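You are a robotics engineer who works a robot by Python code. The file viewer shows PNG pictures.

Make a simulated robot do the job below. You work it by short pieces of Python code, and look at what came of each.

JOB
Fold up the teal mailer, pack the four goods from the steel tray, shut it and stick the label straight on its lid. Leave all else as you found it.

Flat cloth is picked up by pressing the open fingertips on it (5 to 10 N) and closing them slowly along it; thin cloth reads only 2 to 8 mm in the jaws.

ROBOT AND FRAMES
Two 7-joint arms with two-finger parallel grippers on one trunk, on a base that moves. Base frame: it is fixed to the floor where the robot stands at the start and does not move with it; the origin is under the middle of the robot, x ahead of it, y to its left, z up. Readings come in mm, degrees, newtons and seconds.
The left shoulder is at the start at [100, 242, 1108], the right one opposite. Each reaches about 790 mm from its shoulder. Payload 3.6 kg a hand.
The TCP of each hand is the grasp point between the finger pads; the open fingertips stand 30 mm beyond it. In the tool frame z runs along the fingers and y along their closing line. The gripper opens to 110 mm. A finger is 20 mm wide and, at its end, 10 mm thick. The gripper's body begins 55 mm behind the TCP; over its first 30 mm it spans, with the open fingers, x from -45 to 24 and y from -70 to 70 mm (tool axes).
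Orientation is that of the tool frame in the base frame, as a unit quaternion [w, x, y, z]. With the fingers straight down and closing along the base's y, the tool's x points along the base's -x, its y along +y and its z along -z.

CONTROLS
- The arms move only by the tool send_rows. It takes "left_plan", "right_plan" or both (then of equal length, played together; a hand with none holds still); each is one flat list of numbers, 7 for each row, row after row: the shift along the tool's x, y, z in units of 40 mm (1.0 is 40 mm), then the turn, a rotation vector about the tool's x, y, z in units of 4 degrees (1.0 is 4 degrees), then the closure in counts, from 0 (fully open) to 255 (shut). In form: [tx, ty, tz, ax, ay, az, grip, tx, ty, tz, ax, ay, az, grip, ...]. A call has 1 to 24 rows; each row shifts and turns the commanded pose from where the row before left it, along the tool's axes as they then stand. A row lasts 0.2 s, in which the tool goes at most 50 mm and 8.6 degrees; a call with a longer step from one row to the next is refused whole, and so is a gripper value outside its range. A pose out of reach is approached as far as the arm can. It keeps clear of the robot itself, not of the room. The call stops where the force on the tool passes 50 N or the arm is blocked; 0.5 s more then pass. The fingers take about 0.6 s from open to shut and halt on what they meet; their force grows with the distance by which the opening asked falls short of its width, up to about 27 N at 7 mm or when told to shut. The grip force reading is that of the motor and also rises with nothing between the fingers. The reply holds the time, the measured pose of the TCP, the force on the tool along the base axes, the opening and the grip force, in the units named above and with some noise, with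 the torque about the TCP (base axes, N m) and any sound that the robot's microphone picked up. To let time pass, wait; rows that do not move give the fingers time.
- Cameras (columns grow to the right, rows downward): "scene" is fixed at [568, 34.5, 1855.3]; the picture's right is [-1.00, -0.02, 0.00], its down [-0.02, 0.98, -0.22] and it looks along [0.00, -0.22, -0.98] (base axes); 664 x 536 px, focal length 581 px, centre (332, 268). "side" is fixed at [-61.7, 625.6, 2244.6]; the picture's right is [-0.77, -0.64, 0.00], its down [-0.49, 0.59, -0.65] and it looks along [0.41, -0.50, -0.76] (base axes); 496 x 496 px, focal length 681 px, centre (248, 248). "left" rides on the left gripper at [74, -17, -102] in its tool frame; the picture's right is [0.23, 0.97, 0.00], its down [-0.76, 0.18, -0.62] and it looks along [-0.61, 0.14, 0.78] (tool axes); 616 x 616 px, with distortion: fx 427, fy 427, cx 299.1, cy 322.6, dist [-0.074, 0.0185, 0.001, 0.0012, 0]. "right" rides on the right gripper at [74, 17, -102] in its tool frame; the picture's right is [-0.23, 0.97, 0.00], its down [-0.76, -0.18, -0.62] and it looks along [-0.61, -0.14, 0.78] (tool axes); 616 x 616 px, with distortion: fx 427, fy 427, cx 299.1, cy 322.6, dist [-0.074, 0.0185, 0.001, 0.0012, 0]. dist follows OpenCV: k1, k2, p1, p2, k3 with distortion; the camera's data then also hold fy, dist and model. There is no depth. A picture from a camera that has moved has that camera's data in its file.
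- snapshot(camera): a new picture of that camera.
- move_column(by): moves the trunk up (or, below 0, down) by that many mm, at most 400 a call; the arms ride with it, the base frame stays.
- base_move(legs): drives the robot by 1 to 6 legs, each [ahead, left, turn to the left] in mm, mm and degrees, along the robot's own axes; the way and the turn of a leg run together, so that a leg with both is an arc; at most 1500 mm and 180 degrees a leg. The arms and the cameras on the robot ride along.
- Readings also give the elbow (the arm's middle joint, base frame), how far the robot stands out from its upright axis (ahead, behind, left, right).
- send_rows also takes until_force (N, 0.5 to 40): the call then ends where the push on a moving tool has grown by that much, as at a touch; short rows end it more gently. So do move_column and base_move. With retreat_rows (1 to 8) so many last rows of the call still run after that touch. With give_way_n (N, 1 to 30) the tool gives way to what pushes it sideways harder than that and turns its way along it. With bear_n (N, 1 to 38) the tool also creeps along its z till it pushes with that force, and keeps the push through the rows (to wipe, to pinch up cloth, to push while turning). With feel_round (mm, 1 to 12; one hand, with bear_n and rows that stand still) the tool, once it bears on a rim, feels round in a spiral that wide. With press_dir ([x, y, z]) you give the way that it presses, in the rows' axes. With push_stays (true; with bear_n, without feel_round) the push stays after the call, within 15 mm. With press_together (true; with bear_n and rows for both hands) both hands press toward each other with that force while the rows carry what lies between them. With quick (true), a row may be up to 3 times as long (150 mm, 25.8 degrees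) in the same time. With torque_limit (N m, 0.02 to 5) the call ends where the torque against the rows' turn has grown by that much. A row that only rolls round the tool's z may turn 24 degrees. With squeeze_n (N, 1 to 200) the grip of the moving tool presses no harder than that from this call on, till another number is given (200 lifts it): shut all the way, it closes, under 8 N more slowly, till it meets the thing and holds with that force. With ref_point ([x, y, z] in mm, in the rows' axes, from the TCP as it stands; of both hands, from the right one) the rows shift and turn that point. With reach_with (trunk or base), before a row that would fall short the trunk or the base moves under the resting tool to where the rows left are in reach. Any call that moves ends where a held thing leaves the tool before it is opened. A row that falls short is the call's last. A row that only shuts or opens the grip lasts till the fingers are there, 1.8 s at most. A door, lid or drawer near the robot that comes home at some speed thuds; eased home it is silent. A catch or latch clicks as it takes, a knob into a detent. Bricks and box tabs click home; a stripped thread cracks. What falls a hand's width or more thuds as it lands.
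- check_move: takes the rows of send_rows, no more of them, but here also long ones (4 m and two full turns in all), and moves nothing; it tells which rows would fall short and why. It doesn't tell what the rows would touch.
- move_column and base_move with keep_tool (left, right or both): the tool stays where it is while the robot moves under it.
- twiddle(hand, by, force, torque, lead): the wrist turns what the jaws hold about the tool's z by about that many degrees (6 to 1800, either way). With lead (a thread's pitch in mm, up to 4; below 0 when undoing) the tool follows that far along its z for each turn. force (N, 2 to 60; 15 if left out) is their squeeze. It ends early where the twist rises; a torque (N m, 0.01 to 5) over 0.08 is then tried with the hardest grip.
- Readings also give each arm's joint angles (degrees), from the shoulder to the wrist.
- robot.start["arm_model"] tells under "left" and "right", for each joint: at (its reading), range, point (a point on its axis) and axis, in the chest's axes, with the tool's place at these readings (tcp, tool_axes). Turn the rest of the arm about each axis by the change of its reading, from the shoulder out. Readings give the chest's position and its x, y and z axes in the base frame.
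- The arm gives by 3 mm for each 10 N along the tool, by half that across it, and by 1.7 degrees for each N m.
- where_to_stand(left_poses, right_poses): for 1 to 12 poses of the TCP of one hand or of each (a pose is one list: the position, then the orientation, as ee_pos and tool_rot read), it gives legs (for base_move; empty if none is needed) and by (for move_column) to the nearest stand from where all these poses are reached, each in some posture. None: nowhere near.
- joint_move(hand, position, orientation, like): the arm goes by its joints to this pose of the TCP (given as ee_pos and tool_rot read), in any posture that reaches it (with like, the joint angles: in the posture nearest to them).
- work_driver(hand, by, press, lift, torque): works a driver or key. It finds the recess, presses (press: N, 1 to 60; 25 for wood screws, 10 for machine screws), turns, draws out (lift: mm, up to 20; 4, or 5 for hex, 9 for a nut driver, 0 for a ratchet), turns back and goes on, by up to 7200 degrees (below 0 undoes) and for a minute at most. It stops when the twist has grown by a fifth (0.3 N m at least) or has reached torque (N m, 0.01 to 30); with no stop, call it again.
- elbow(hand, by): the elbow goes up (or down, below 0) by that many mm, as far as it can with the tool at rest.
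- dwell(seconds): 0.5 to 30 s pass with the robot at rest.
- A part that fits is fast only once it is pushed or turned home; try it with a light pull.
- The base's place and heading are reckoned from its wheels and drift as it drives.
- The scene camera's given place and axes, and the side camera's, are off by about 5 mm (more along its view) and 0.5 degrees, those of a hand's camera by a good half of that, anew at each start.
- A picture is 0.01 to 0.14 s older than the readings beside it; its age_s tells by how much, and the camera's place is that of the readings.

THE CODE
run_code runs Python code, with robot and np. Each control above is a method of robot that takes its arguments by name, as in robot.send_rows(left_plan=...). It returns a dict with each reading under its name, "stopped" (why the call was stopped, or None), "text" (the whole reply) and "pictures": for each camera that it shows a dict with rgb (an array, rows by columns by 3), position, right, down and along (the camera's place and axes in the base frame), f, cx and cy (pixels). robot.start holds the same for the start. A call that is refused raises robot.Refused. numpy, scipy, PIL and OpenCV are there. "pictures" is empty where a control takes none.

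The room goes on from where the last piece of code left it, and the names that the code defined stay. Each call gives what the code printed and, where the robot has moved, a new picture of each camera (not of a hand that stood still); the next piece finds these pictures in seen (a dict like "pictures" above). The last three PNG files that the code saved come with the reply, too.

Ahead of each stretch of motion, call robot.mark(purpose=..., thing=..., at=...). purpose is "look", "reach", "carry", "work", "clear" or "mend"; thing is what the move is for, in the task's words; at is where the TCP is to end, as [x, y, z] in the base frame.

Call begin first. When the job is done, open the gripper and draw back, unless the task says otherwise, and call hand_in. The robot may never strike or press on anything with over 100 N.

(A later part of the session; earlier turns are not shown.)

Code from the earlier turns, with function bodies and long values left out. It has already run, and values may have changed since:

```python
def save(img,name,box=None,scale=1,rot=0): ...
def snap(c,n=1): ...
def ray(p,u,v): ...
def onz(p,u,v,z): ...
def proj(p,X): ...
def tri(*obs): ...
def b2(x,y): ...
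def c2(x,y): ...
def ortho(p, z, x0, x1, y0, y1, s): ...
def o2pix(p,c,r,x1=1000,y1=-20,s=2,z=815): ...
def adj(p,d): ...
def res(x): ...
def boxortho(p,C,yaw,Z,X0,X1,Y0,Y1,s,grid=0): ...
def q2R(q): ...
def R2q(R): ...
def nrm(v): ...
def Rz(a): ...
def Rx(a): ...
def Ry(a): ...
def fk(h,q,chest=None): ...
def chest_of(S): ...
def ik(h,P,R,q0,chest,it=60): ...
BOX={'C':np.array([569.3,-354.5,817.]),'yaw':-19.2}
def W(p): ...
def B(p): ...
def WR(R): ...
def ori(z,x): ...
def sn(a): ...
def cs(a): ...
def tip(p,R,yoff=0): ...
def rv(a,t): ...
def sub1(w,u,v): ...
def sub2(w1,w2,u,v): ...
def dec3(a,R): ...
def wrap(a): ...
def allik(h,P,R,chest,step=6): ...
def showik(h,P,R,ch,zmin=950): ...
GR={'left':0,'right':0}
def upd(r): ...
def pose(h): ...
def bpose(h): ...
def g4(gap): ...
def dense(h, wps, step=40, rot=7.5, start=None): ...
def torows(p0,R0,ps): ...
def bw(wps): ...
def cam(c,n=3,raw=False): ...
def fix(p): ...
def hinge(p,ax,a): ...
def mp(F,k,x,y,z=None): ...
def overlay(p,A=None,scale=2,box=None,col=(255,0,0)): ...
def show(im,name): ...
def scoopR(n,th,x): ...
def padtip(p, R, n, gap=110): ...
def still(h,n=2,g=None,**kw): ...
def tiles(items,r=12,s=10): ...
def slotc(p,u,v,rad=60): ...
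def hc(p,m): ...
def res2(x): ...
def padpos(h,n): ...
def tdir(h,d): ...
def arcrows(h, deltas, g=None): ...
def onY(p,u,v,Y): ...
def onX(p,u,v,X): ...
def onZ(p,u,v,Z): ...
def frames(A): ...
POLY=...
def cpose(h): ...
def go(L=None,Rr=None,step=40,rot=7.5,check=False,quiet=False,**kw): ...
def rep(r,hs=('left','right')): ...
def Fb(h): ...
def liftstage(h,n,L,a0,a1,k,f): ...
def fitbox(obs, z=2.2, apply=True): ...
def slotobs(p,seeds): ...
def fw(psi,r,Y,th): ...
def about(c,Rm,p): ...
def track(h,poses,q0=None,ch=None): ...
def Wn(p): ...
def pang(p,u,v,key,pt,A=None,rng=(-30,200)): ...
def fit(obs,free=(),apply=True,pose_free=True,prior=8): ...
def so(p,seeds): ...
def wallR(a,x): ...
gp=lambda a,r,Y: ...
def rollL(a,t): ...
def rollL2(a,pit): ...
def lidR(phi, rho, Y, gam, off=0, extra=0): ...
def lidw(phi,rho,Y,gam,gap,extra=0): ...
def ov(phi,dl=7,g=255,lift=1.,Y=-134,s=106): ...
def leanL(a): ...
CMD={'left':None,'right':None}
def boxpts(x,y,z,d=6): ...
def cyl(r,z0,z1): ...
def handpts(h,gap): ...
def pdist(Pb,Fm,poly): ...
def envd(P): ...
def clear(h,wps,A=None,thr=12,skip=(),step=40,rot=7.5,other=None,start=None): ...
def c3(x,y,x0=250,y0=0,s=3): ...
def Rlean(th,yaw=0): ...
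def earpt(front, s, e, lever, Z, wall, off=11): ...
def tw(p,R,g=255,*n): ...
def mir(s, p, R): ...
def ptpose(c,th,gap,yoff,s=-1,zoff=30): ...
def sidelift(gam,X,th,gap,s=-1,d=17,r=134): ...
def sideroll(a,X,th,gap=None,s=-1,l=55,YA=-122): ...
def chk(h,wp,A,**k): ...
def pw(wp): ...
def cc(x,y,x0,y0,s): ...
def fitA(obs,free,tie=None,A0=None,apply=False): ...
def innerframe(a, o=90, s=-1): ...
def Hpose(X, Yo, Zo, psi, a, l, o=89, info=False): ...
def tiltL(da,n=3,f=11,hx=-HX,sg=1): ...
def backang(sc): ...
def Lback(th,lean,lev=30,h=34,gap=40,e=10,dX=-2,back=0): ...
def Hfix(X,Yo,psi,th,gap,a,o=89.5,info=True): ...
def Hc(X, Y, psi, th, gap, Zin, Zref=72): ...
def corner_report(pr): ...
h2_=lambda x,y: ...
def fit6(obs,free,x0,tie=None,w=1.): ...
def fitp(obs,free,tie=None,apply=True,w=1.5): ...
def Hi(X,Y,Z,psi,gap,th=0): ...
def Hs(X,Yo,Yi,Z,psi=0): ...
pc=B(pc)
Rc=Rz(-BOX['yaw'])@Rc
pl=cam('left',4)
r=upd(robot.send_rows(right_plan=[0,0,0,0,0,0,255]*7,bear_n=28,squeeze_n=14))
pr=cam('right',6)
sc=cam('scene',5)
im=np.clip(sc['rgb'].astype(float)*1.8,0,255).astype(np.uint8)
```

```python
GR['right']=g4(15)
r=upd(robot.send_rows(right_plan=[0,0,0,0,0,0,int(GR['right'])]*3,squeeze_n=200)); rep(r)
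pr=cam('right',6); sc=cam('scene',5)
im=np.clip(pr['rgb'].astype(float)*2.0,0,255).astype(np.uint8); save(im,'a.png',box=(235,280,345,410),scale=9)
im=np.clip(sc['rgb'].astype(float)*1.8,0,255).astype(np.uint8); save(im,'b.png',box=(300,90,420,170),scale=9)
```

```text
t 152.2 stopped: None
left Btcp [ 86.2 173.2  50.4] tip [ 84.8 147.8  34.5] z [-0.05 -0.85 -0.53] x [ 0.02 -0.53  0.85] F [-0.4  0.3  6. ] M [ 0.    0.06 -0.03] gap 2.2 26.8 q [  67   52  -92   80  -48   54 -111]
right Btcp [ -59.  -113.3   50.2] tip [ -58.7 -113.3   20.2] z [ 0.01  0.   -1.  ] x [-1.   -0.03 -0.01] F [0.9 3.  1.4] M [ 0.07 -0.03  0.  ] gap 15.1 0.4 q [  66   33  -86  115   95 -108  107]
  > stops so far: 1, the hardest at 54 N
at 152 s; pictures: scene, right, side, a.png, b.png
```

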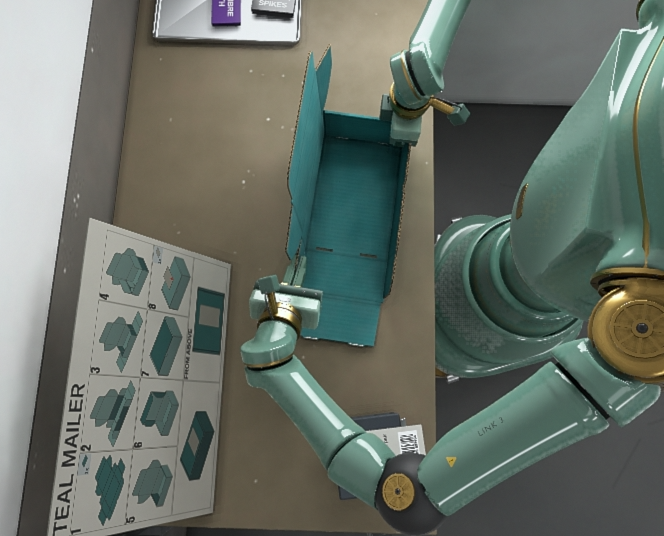

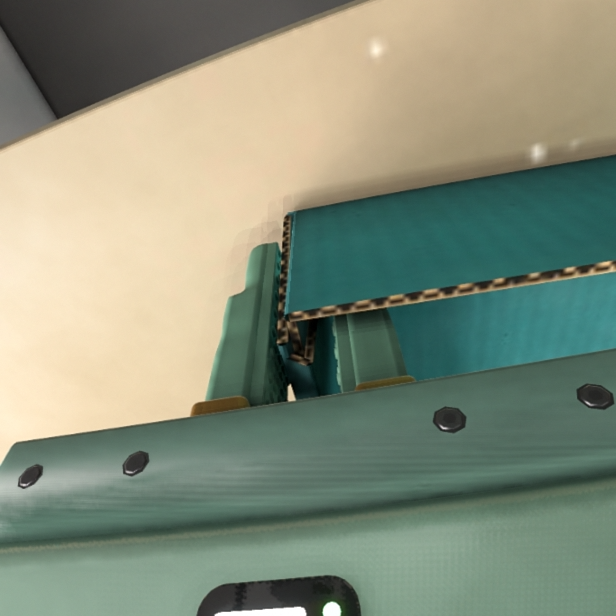

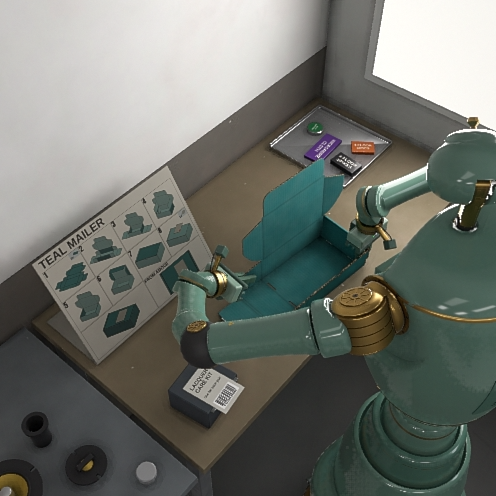

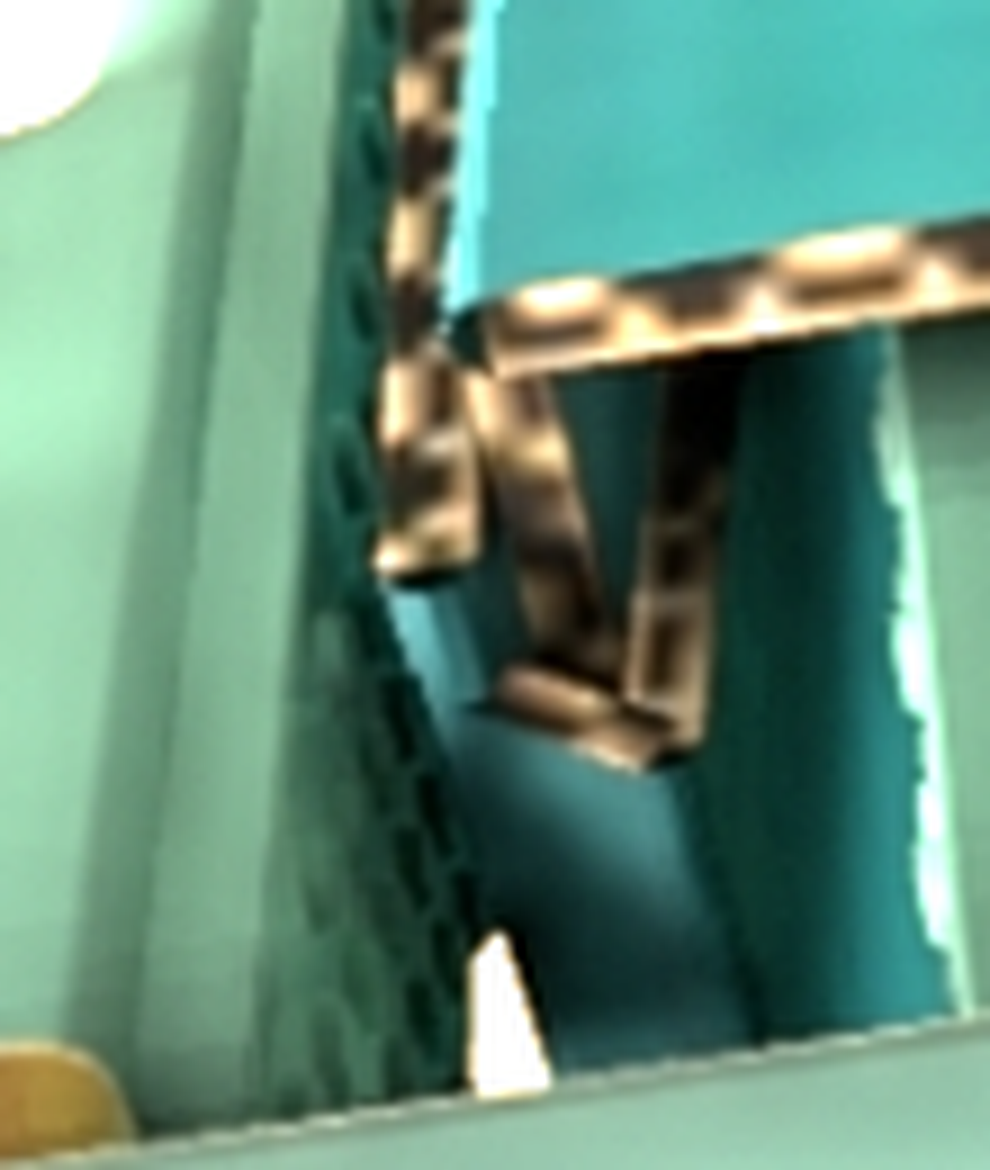

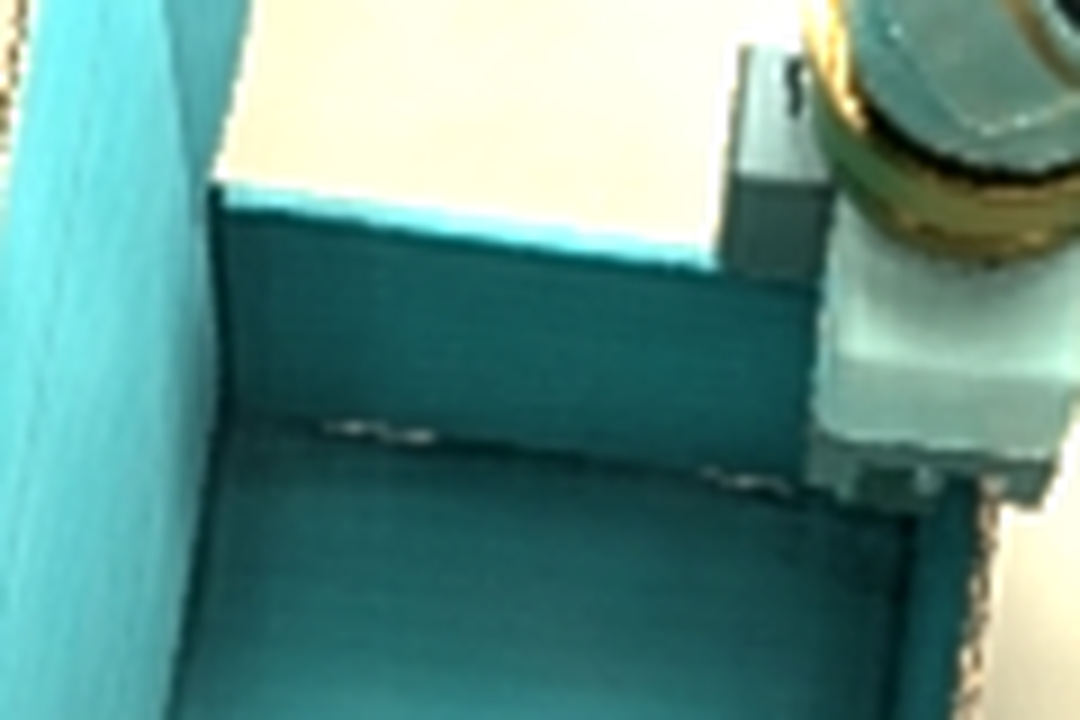

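```python
r=still('right',3,255)
pr=cam('right',4); pl=cam('left',4); sc=cam('scene',4)
osl=so(pl,[(360,243,1,1),(503,276,-1,1)])
print([(round(o[1]),round(o[2])) for o in osl])
save(pr['rgb'],'a.png',scale=2); save(pl['rgb'],'b.png',scale=2); save(sc['rgb'],'c.png',box=(260,30,480,370),scale=4)
```

```text
t 153.2 stopped: None
right Btcp [ -59.9 -114.9   48.5] tip [ -59.6 -115.    18.5] z [ 0.01 -0.   -1.  ] x [-1.   -0.02 -0.01] F [-0.3 -1.5  0.6] M [-0.12 -0.08 -0.34] gap 8.3 26.5 q [  66   33  -86  115   95 -108  108]
  > stops so far: 1, the hardest at 54 N
[(389, 250), (327, 237), (480, 269), (531, 281)]
at 153 s; pictures: scene, right, side, a.png, b.png, c.png
```

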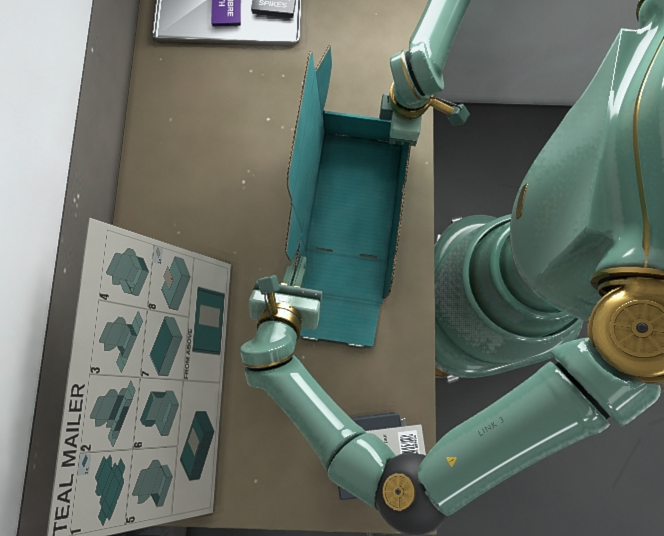

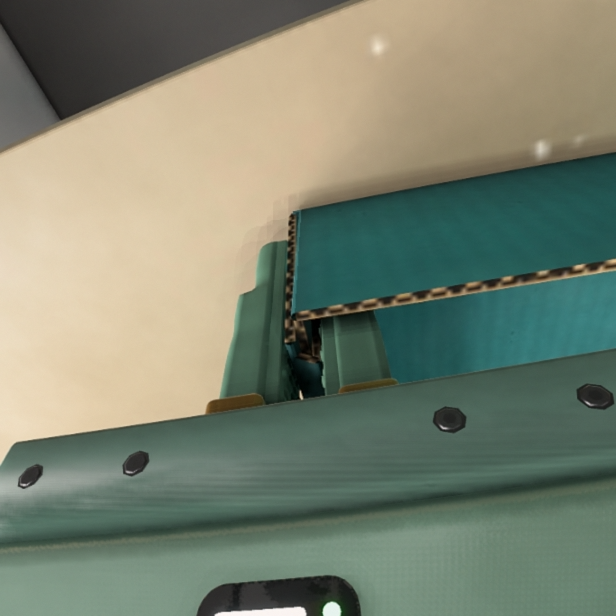

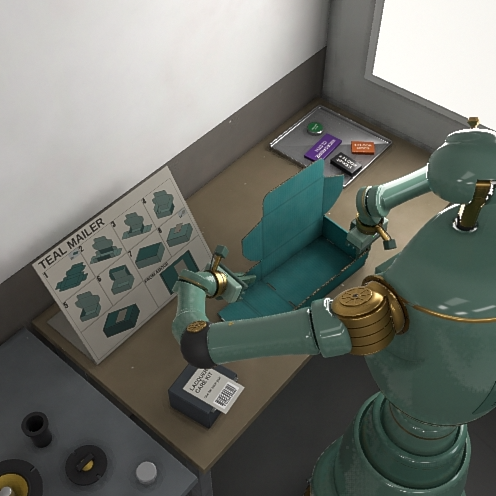

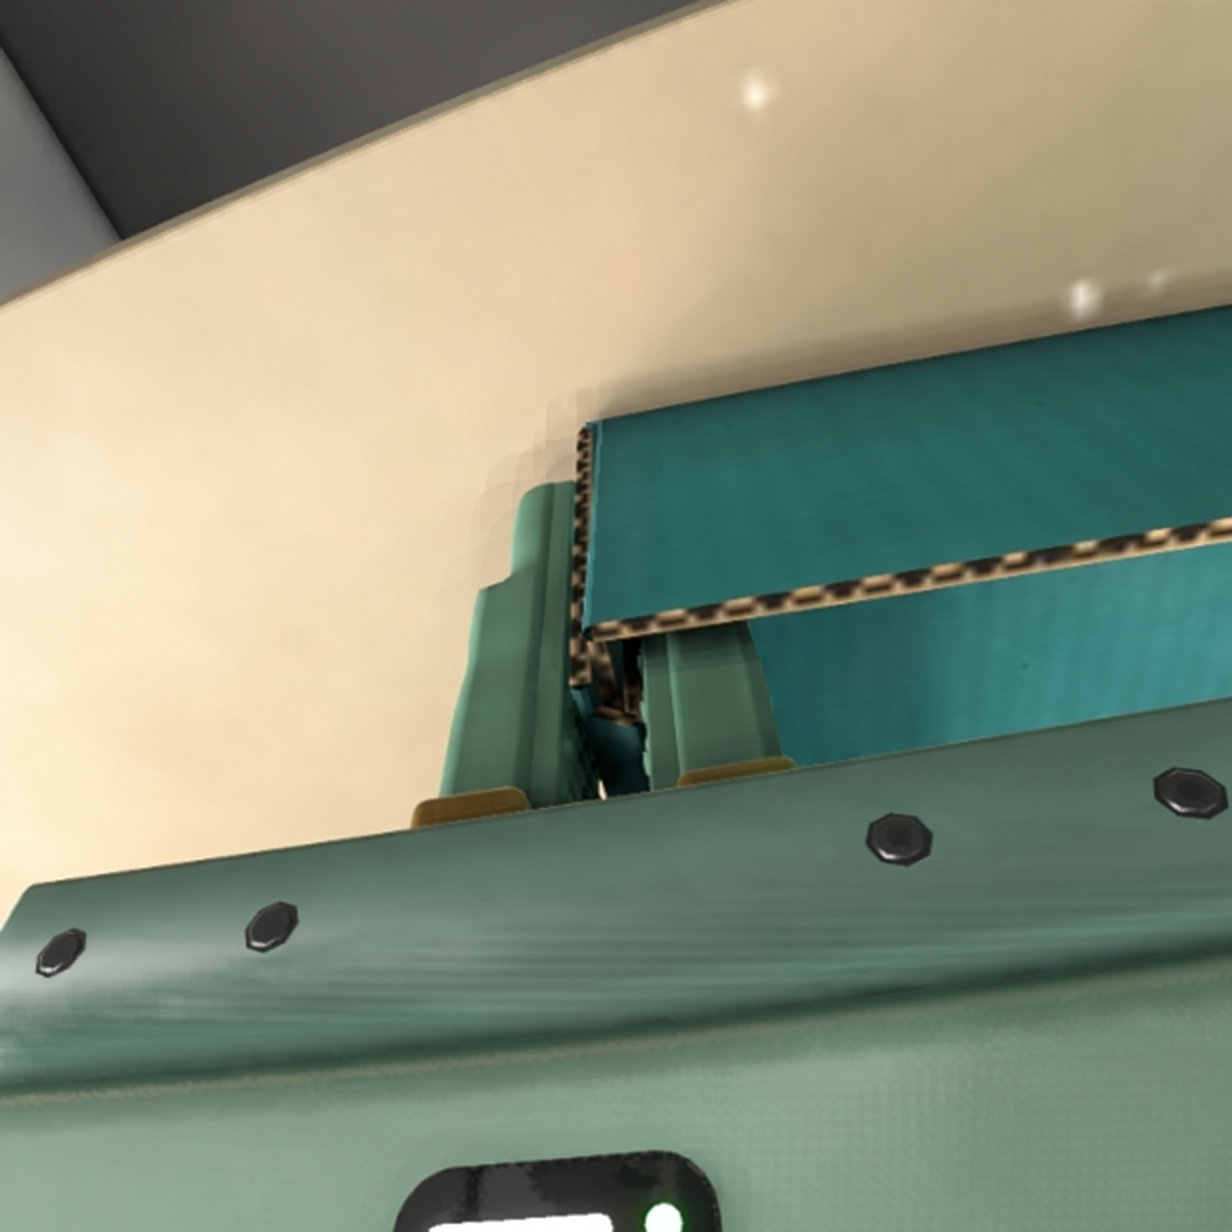

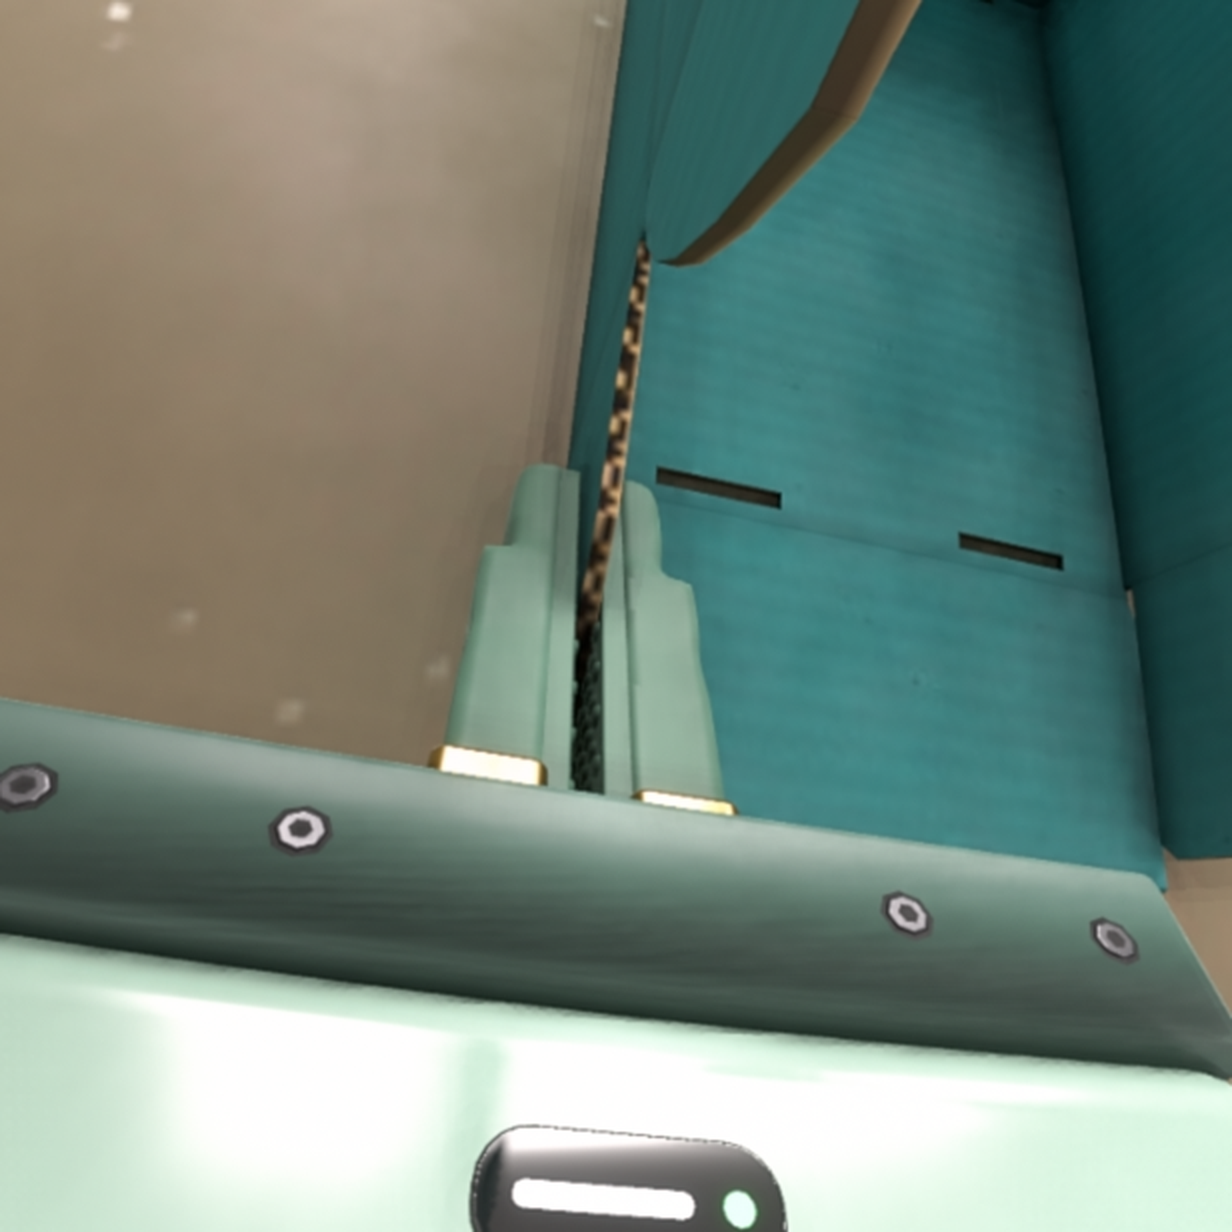

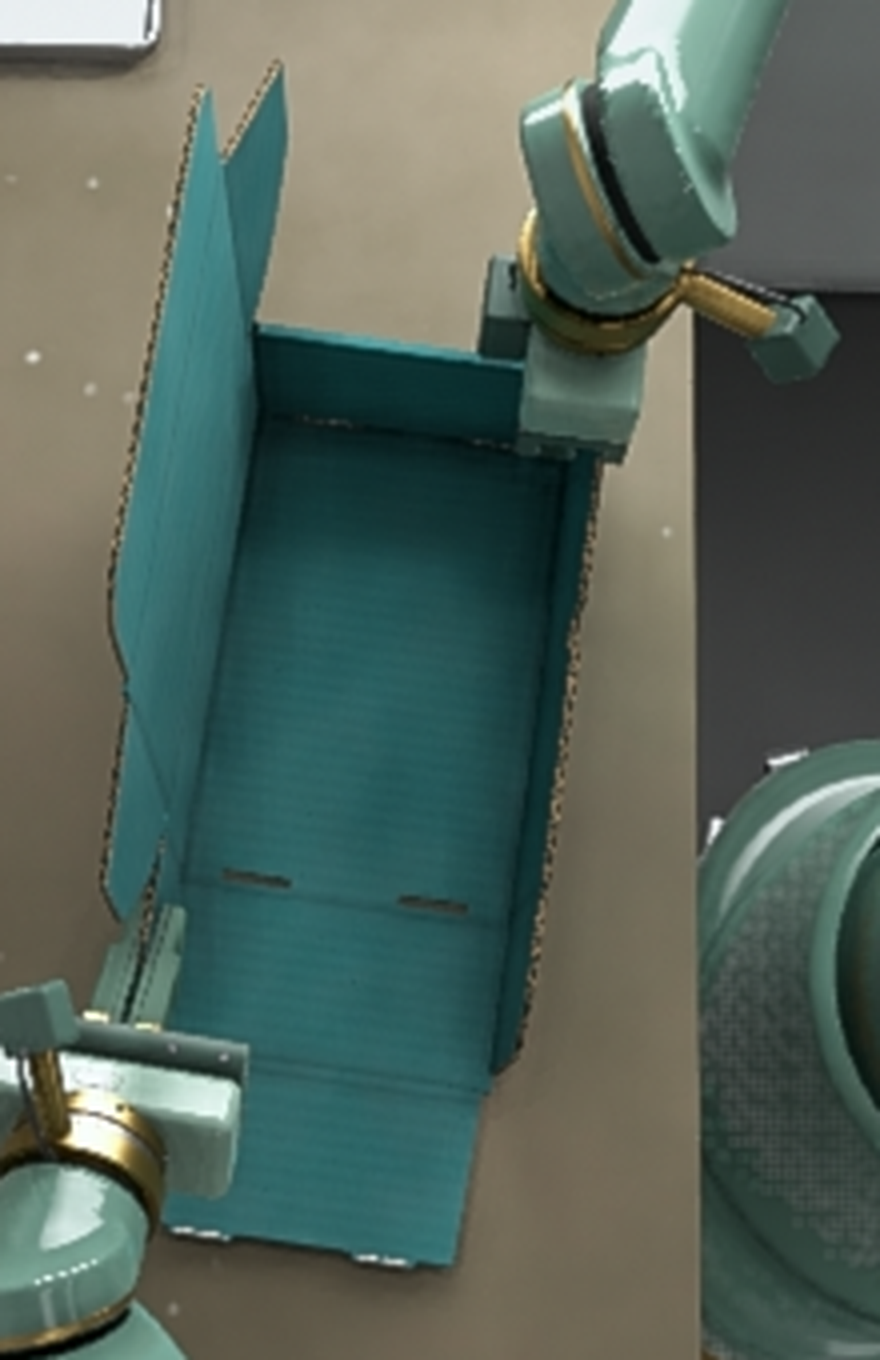

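```python
import inspect
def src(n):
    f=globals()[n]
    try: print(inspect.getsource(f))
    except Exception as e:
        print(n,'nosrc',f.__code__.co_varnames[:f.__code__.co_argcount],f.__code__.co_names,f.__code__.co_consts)
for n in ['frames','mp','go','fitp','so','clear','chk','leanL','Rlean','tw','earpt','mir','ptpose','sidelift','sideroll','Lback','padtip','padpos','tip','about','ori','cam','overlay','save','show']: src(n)
print(POLY)
```

```text
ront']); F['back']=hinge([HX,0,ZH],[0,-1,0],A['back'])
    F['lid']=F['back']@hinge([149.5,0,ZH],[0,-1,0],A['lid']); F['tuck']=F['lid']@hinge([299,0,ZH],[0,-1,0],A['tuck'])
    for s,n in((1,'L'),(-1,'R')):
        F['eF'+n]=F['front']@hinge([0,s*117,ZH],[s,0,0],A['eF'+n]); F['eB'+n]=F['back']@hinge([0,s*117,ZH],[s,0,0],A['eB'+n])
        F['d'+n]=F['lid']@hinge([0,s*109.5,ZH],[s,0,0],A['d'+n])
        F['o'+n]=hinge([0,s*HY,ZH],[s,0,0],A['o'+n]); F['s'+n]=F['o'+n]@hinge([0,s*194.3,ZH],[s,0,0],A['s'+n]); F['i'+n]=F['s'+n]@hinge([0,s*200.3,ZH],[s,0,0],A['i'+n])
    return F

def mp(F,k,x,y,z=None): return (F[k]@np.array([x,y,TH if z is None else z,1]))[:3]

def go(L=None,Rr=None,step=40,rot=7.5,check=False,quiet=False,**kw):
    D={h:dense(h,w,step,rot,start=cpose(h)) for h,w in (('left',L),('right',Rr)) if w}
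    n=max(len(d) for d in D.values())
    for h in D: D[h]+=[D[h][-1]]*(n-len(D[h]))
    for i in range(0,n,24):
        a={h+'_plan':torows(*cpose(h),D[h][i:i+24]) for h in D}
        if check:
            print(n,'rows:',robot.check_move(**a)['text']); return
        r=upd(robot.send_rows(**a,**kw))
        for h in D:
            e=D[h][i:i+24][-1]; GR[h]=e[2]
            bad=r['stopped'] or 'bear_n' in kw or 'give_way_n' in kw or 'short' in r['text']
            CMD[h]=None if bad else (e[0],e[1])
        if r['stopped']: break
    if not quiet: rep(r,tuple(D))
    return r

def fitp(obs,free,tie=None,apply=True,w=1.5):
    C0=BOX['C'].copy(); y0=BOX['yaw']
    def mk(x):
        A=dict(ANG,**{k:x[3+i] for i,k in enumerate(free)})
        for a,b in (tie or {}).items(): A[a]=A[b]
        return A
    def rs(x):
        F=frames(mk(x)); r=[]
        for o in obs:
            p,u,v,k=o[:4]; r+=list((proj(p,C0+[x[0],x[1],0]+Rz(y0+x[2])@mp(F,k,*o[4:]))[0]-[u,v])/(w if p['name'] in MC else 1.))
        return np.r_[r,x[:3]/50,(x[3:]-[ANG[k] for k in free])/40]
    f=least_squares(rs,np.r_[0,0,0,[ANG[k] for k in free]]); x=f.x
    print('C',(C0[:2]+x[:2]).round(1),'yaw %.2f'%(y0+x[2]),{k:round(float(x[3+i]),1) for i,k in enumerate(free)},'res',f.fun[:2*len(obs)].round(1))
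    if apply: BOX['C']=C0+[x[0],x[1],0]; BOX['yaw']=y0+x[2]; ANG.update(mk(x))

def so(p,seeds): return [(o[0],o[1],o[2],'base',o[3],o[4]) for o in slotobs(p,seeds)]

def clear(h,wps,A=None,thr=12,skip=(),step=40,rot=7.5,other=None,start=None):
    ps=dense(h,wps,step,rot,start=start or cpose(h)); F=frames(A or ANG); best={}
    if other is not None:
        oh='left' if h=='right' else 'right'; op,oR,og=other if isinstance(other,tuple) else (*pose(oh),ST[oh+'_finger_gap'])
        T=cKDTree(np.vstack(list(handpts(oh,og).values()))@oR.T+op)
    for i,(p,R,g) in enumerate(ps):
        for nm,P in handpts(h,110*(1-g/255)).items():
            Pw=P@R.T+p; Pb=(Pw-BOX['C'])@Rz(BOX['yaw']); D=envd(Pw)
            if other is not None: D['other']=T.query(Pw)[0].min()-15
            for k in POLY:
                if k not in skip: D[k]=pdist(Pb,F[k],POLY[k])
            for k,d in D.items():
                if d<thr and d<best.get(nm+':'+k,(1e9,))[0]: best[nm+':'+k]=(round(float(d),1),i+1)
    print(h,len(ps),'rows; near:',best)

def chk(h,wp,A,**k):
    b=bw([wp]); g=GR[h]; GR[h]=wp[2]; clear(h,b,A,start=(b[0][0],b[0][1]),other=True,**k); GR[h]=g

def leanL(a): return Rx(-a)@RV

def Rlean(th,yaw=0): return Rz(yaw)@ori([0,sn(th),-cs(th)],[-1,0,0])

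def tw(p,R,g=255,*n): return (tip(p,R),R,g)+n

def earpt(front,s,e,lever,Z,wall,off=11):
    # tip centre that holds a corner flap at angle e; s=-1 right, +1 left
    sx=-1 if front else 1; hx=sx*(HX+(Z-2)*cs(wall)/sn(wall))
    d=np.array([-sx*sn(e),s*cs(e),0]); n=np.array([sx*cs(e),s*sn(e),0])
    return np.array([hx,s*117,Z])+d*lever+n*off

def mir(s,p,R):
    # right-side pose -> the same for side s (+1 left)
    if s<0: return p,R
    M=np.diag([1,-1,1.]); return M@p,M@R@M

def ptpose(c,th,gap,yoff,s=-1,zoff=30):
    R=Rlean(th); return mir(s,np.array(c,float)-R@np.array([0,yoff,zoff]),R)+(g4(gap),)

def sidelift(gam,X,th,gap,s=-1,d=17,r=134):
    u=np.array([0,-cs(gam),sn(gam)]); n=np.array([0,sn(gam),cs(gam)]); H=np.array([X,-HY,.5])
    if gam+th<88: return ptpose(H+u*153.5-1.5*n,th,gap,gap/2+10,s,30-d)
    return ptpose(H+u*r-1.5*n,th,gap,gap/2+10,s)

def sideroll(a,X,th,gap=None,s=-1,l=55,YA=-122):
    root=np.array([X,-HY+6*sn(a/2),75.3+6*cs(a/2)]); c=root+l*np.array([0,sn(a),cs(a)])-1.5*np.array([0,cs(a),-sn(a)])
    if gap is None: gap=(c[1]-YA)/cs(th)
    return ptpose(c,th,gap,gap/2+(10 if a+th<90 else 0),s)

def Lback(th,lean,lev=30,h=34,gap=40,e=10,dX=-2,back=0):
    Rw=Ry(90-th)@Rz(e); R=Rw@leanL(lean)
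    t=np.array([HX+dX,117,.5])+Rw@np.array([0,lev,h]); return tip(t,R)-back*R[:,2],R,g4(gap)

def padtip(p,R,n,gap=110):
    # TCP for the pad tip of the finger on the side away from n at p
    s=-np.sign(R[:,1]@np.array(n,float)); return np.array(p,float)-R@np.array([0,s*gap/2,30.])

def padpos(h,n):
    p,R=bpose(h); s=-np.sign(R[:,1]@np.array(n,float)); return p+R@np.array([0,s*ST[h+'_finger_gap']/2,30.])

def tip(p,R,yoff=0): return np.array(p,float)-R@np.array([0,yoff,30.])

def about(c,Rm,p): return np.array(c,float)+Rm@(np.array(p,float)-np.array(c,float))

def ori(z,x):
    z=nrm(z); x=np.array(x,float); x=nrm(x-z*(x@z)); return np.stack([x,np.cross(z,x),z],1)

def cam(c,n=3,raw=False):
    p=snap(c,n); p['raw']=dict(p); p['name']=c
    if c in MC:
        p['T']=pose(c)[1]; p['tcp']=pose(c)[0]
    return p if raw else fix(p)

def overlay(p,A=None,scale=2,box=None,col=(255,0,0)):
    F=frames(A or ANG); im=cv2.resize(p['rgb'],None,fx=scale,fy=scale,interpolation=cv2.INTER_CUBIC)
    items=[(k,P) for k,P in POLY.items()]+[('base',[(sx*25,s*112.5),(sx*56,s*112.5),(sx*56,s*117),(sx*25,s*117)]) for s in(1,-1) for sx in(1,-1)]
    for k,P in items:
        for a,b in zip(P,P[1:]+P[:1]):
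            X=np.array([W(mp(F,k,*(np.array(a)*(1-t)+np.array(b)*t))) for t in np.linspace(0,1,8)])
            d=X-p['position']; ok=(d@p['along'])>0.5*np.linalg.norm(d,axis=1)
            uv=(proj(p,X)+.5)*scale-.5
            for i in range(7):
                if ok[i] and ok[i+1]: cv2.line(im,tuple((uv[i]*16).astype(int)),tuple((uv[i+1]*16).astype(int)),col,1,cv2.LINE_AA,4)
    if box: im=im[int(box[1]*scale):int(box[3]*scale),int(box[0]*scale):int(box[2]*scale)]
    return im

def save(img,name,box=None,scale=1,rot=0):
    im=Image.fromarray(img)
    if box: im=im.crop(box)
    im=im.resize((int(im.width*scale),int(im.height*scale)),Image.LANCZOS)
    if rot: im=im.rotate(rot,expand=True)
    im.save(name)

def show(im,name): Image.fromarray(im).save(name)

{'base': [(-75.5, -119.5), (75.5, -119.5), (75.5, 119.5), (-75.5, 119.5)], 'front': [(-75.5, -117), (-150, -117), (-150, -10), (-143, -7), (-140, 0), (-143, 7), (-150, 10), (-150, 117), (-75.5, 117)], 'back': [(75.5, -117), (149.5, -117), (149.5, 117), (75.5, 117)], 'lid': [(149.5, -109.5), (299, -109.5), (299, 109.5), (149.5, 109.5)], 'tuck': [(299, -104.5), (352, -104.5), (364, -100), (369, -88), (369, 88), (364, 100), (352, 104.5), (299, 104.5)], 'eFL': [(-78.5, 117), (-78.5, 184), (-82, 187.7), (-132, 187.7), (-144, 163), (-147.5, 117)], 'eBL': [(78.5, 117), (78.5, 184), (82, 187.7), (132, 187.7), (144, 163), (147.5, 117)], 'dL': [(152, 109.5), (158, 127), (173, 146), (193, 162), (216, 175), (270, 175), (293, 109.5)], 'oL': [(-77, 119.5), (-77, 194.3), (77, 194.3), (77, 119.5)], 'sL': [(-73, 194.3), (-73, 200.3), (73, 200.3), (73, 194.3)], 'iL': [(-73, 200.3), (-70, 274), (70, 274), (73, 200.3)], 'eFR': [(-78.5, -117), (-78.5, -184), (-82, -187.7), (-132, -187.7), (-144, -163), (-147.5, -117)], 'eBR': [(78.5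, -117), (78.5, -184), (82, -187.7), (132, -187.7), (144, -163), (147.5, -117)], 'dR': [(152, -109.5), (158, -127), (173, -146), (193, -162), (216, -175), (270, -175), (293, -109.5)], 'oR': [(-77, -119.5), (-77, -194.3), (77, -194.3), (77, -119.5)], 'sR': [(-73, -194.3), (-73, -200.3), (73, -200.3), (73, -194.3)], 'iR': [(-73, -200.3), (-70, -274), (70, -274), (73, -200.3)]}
at 153 s; pictures: none, as the robot has not moved
```

```python
sc=cam('scene'); sd=cam('side'); pl=cam('left'); pr=cam('right')
from PIL import Image
def sv(p,name,box=None,scale=2):
    im=Image.fromarray(np.asarray(p['rgb']).astype(np.uint8))
    if box: im=im.crop(box)
    im=im.resize((int(im.width*scale),int(im.height*scale)),Image.LANCZOS); im.save(name)
sv(sc,'a.png',None,2); sv(pl,'b.png',None,2); sv(pr,'c.png',None,2)
```

```text
at 153 s; pictures: a.png, b.png, c.png
```

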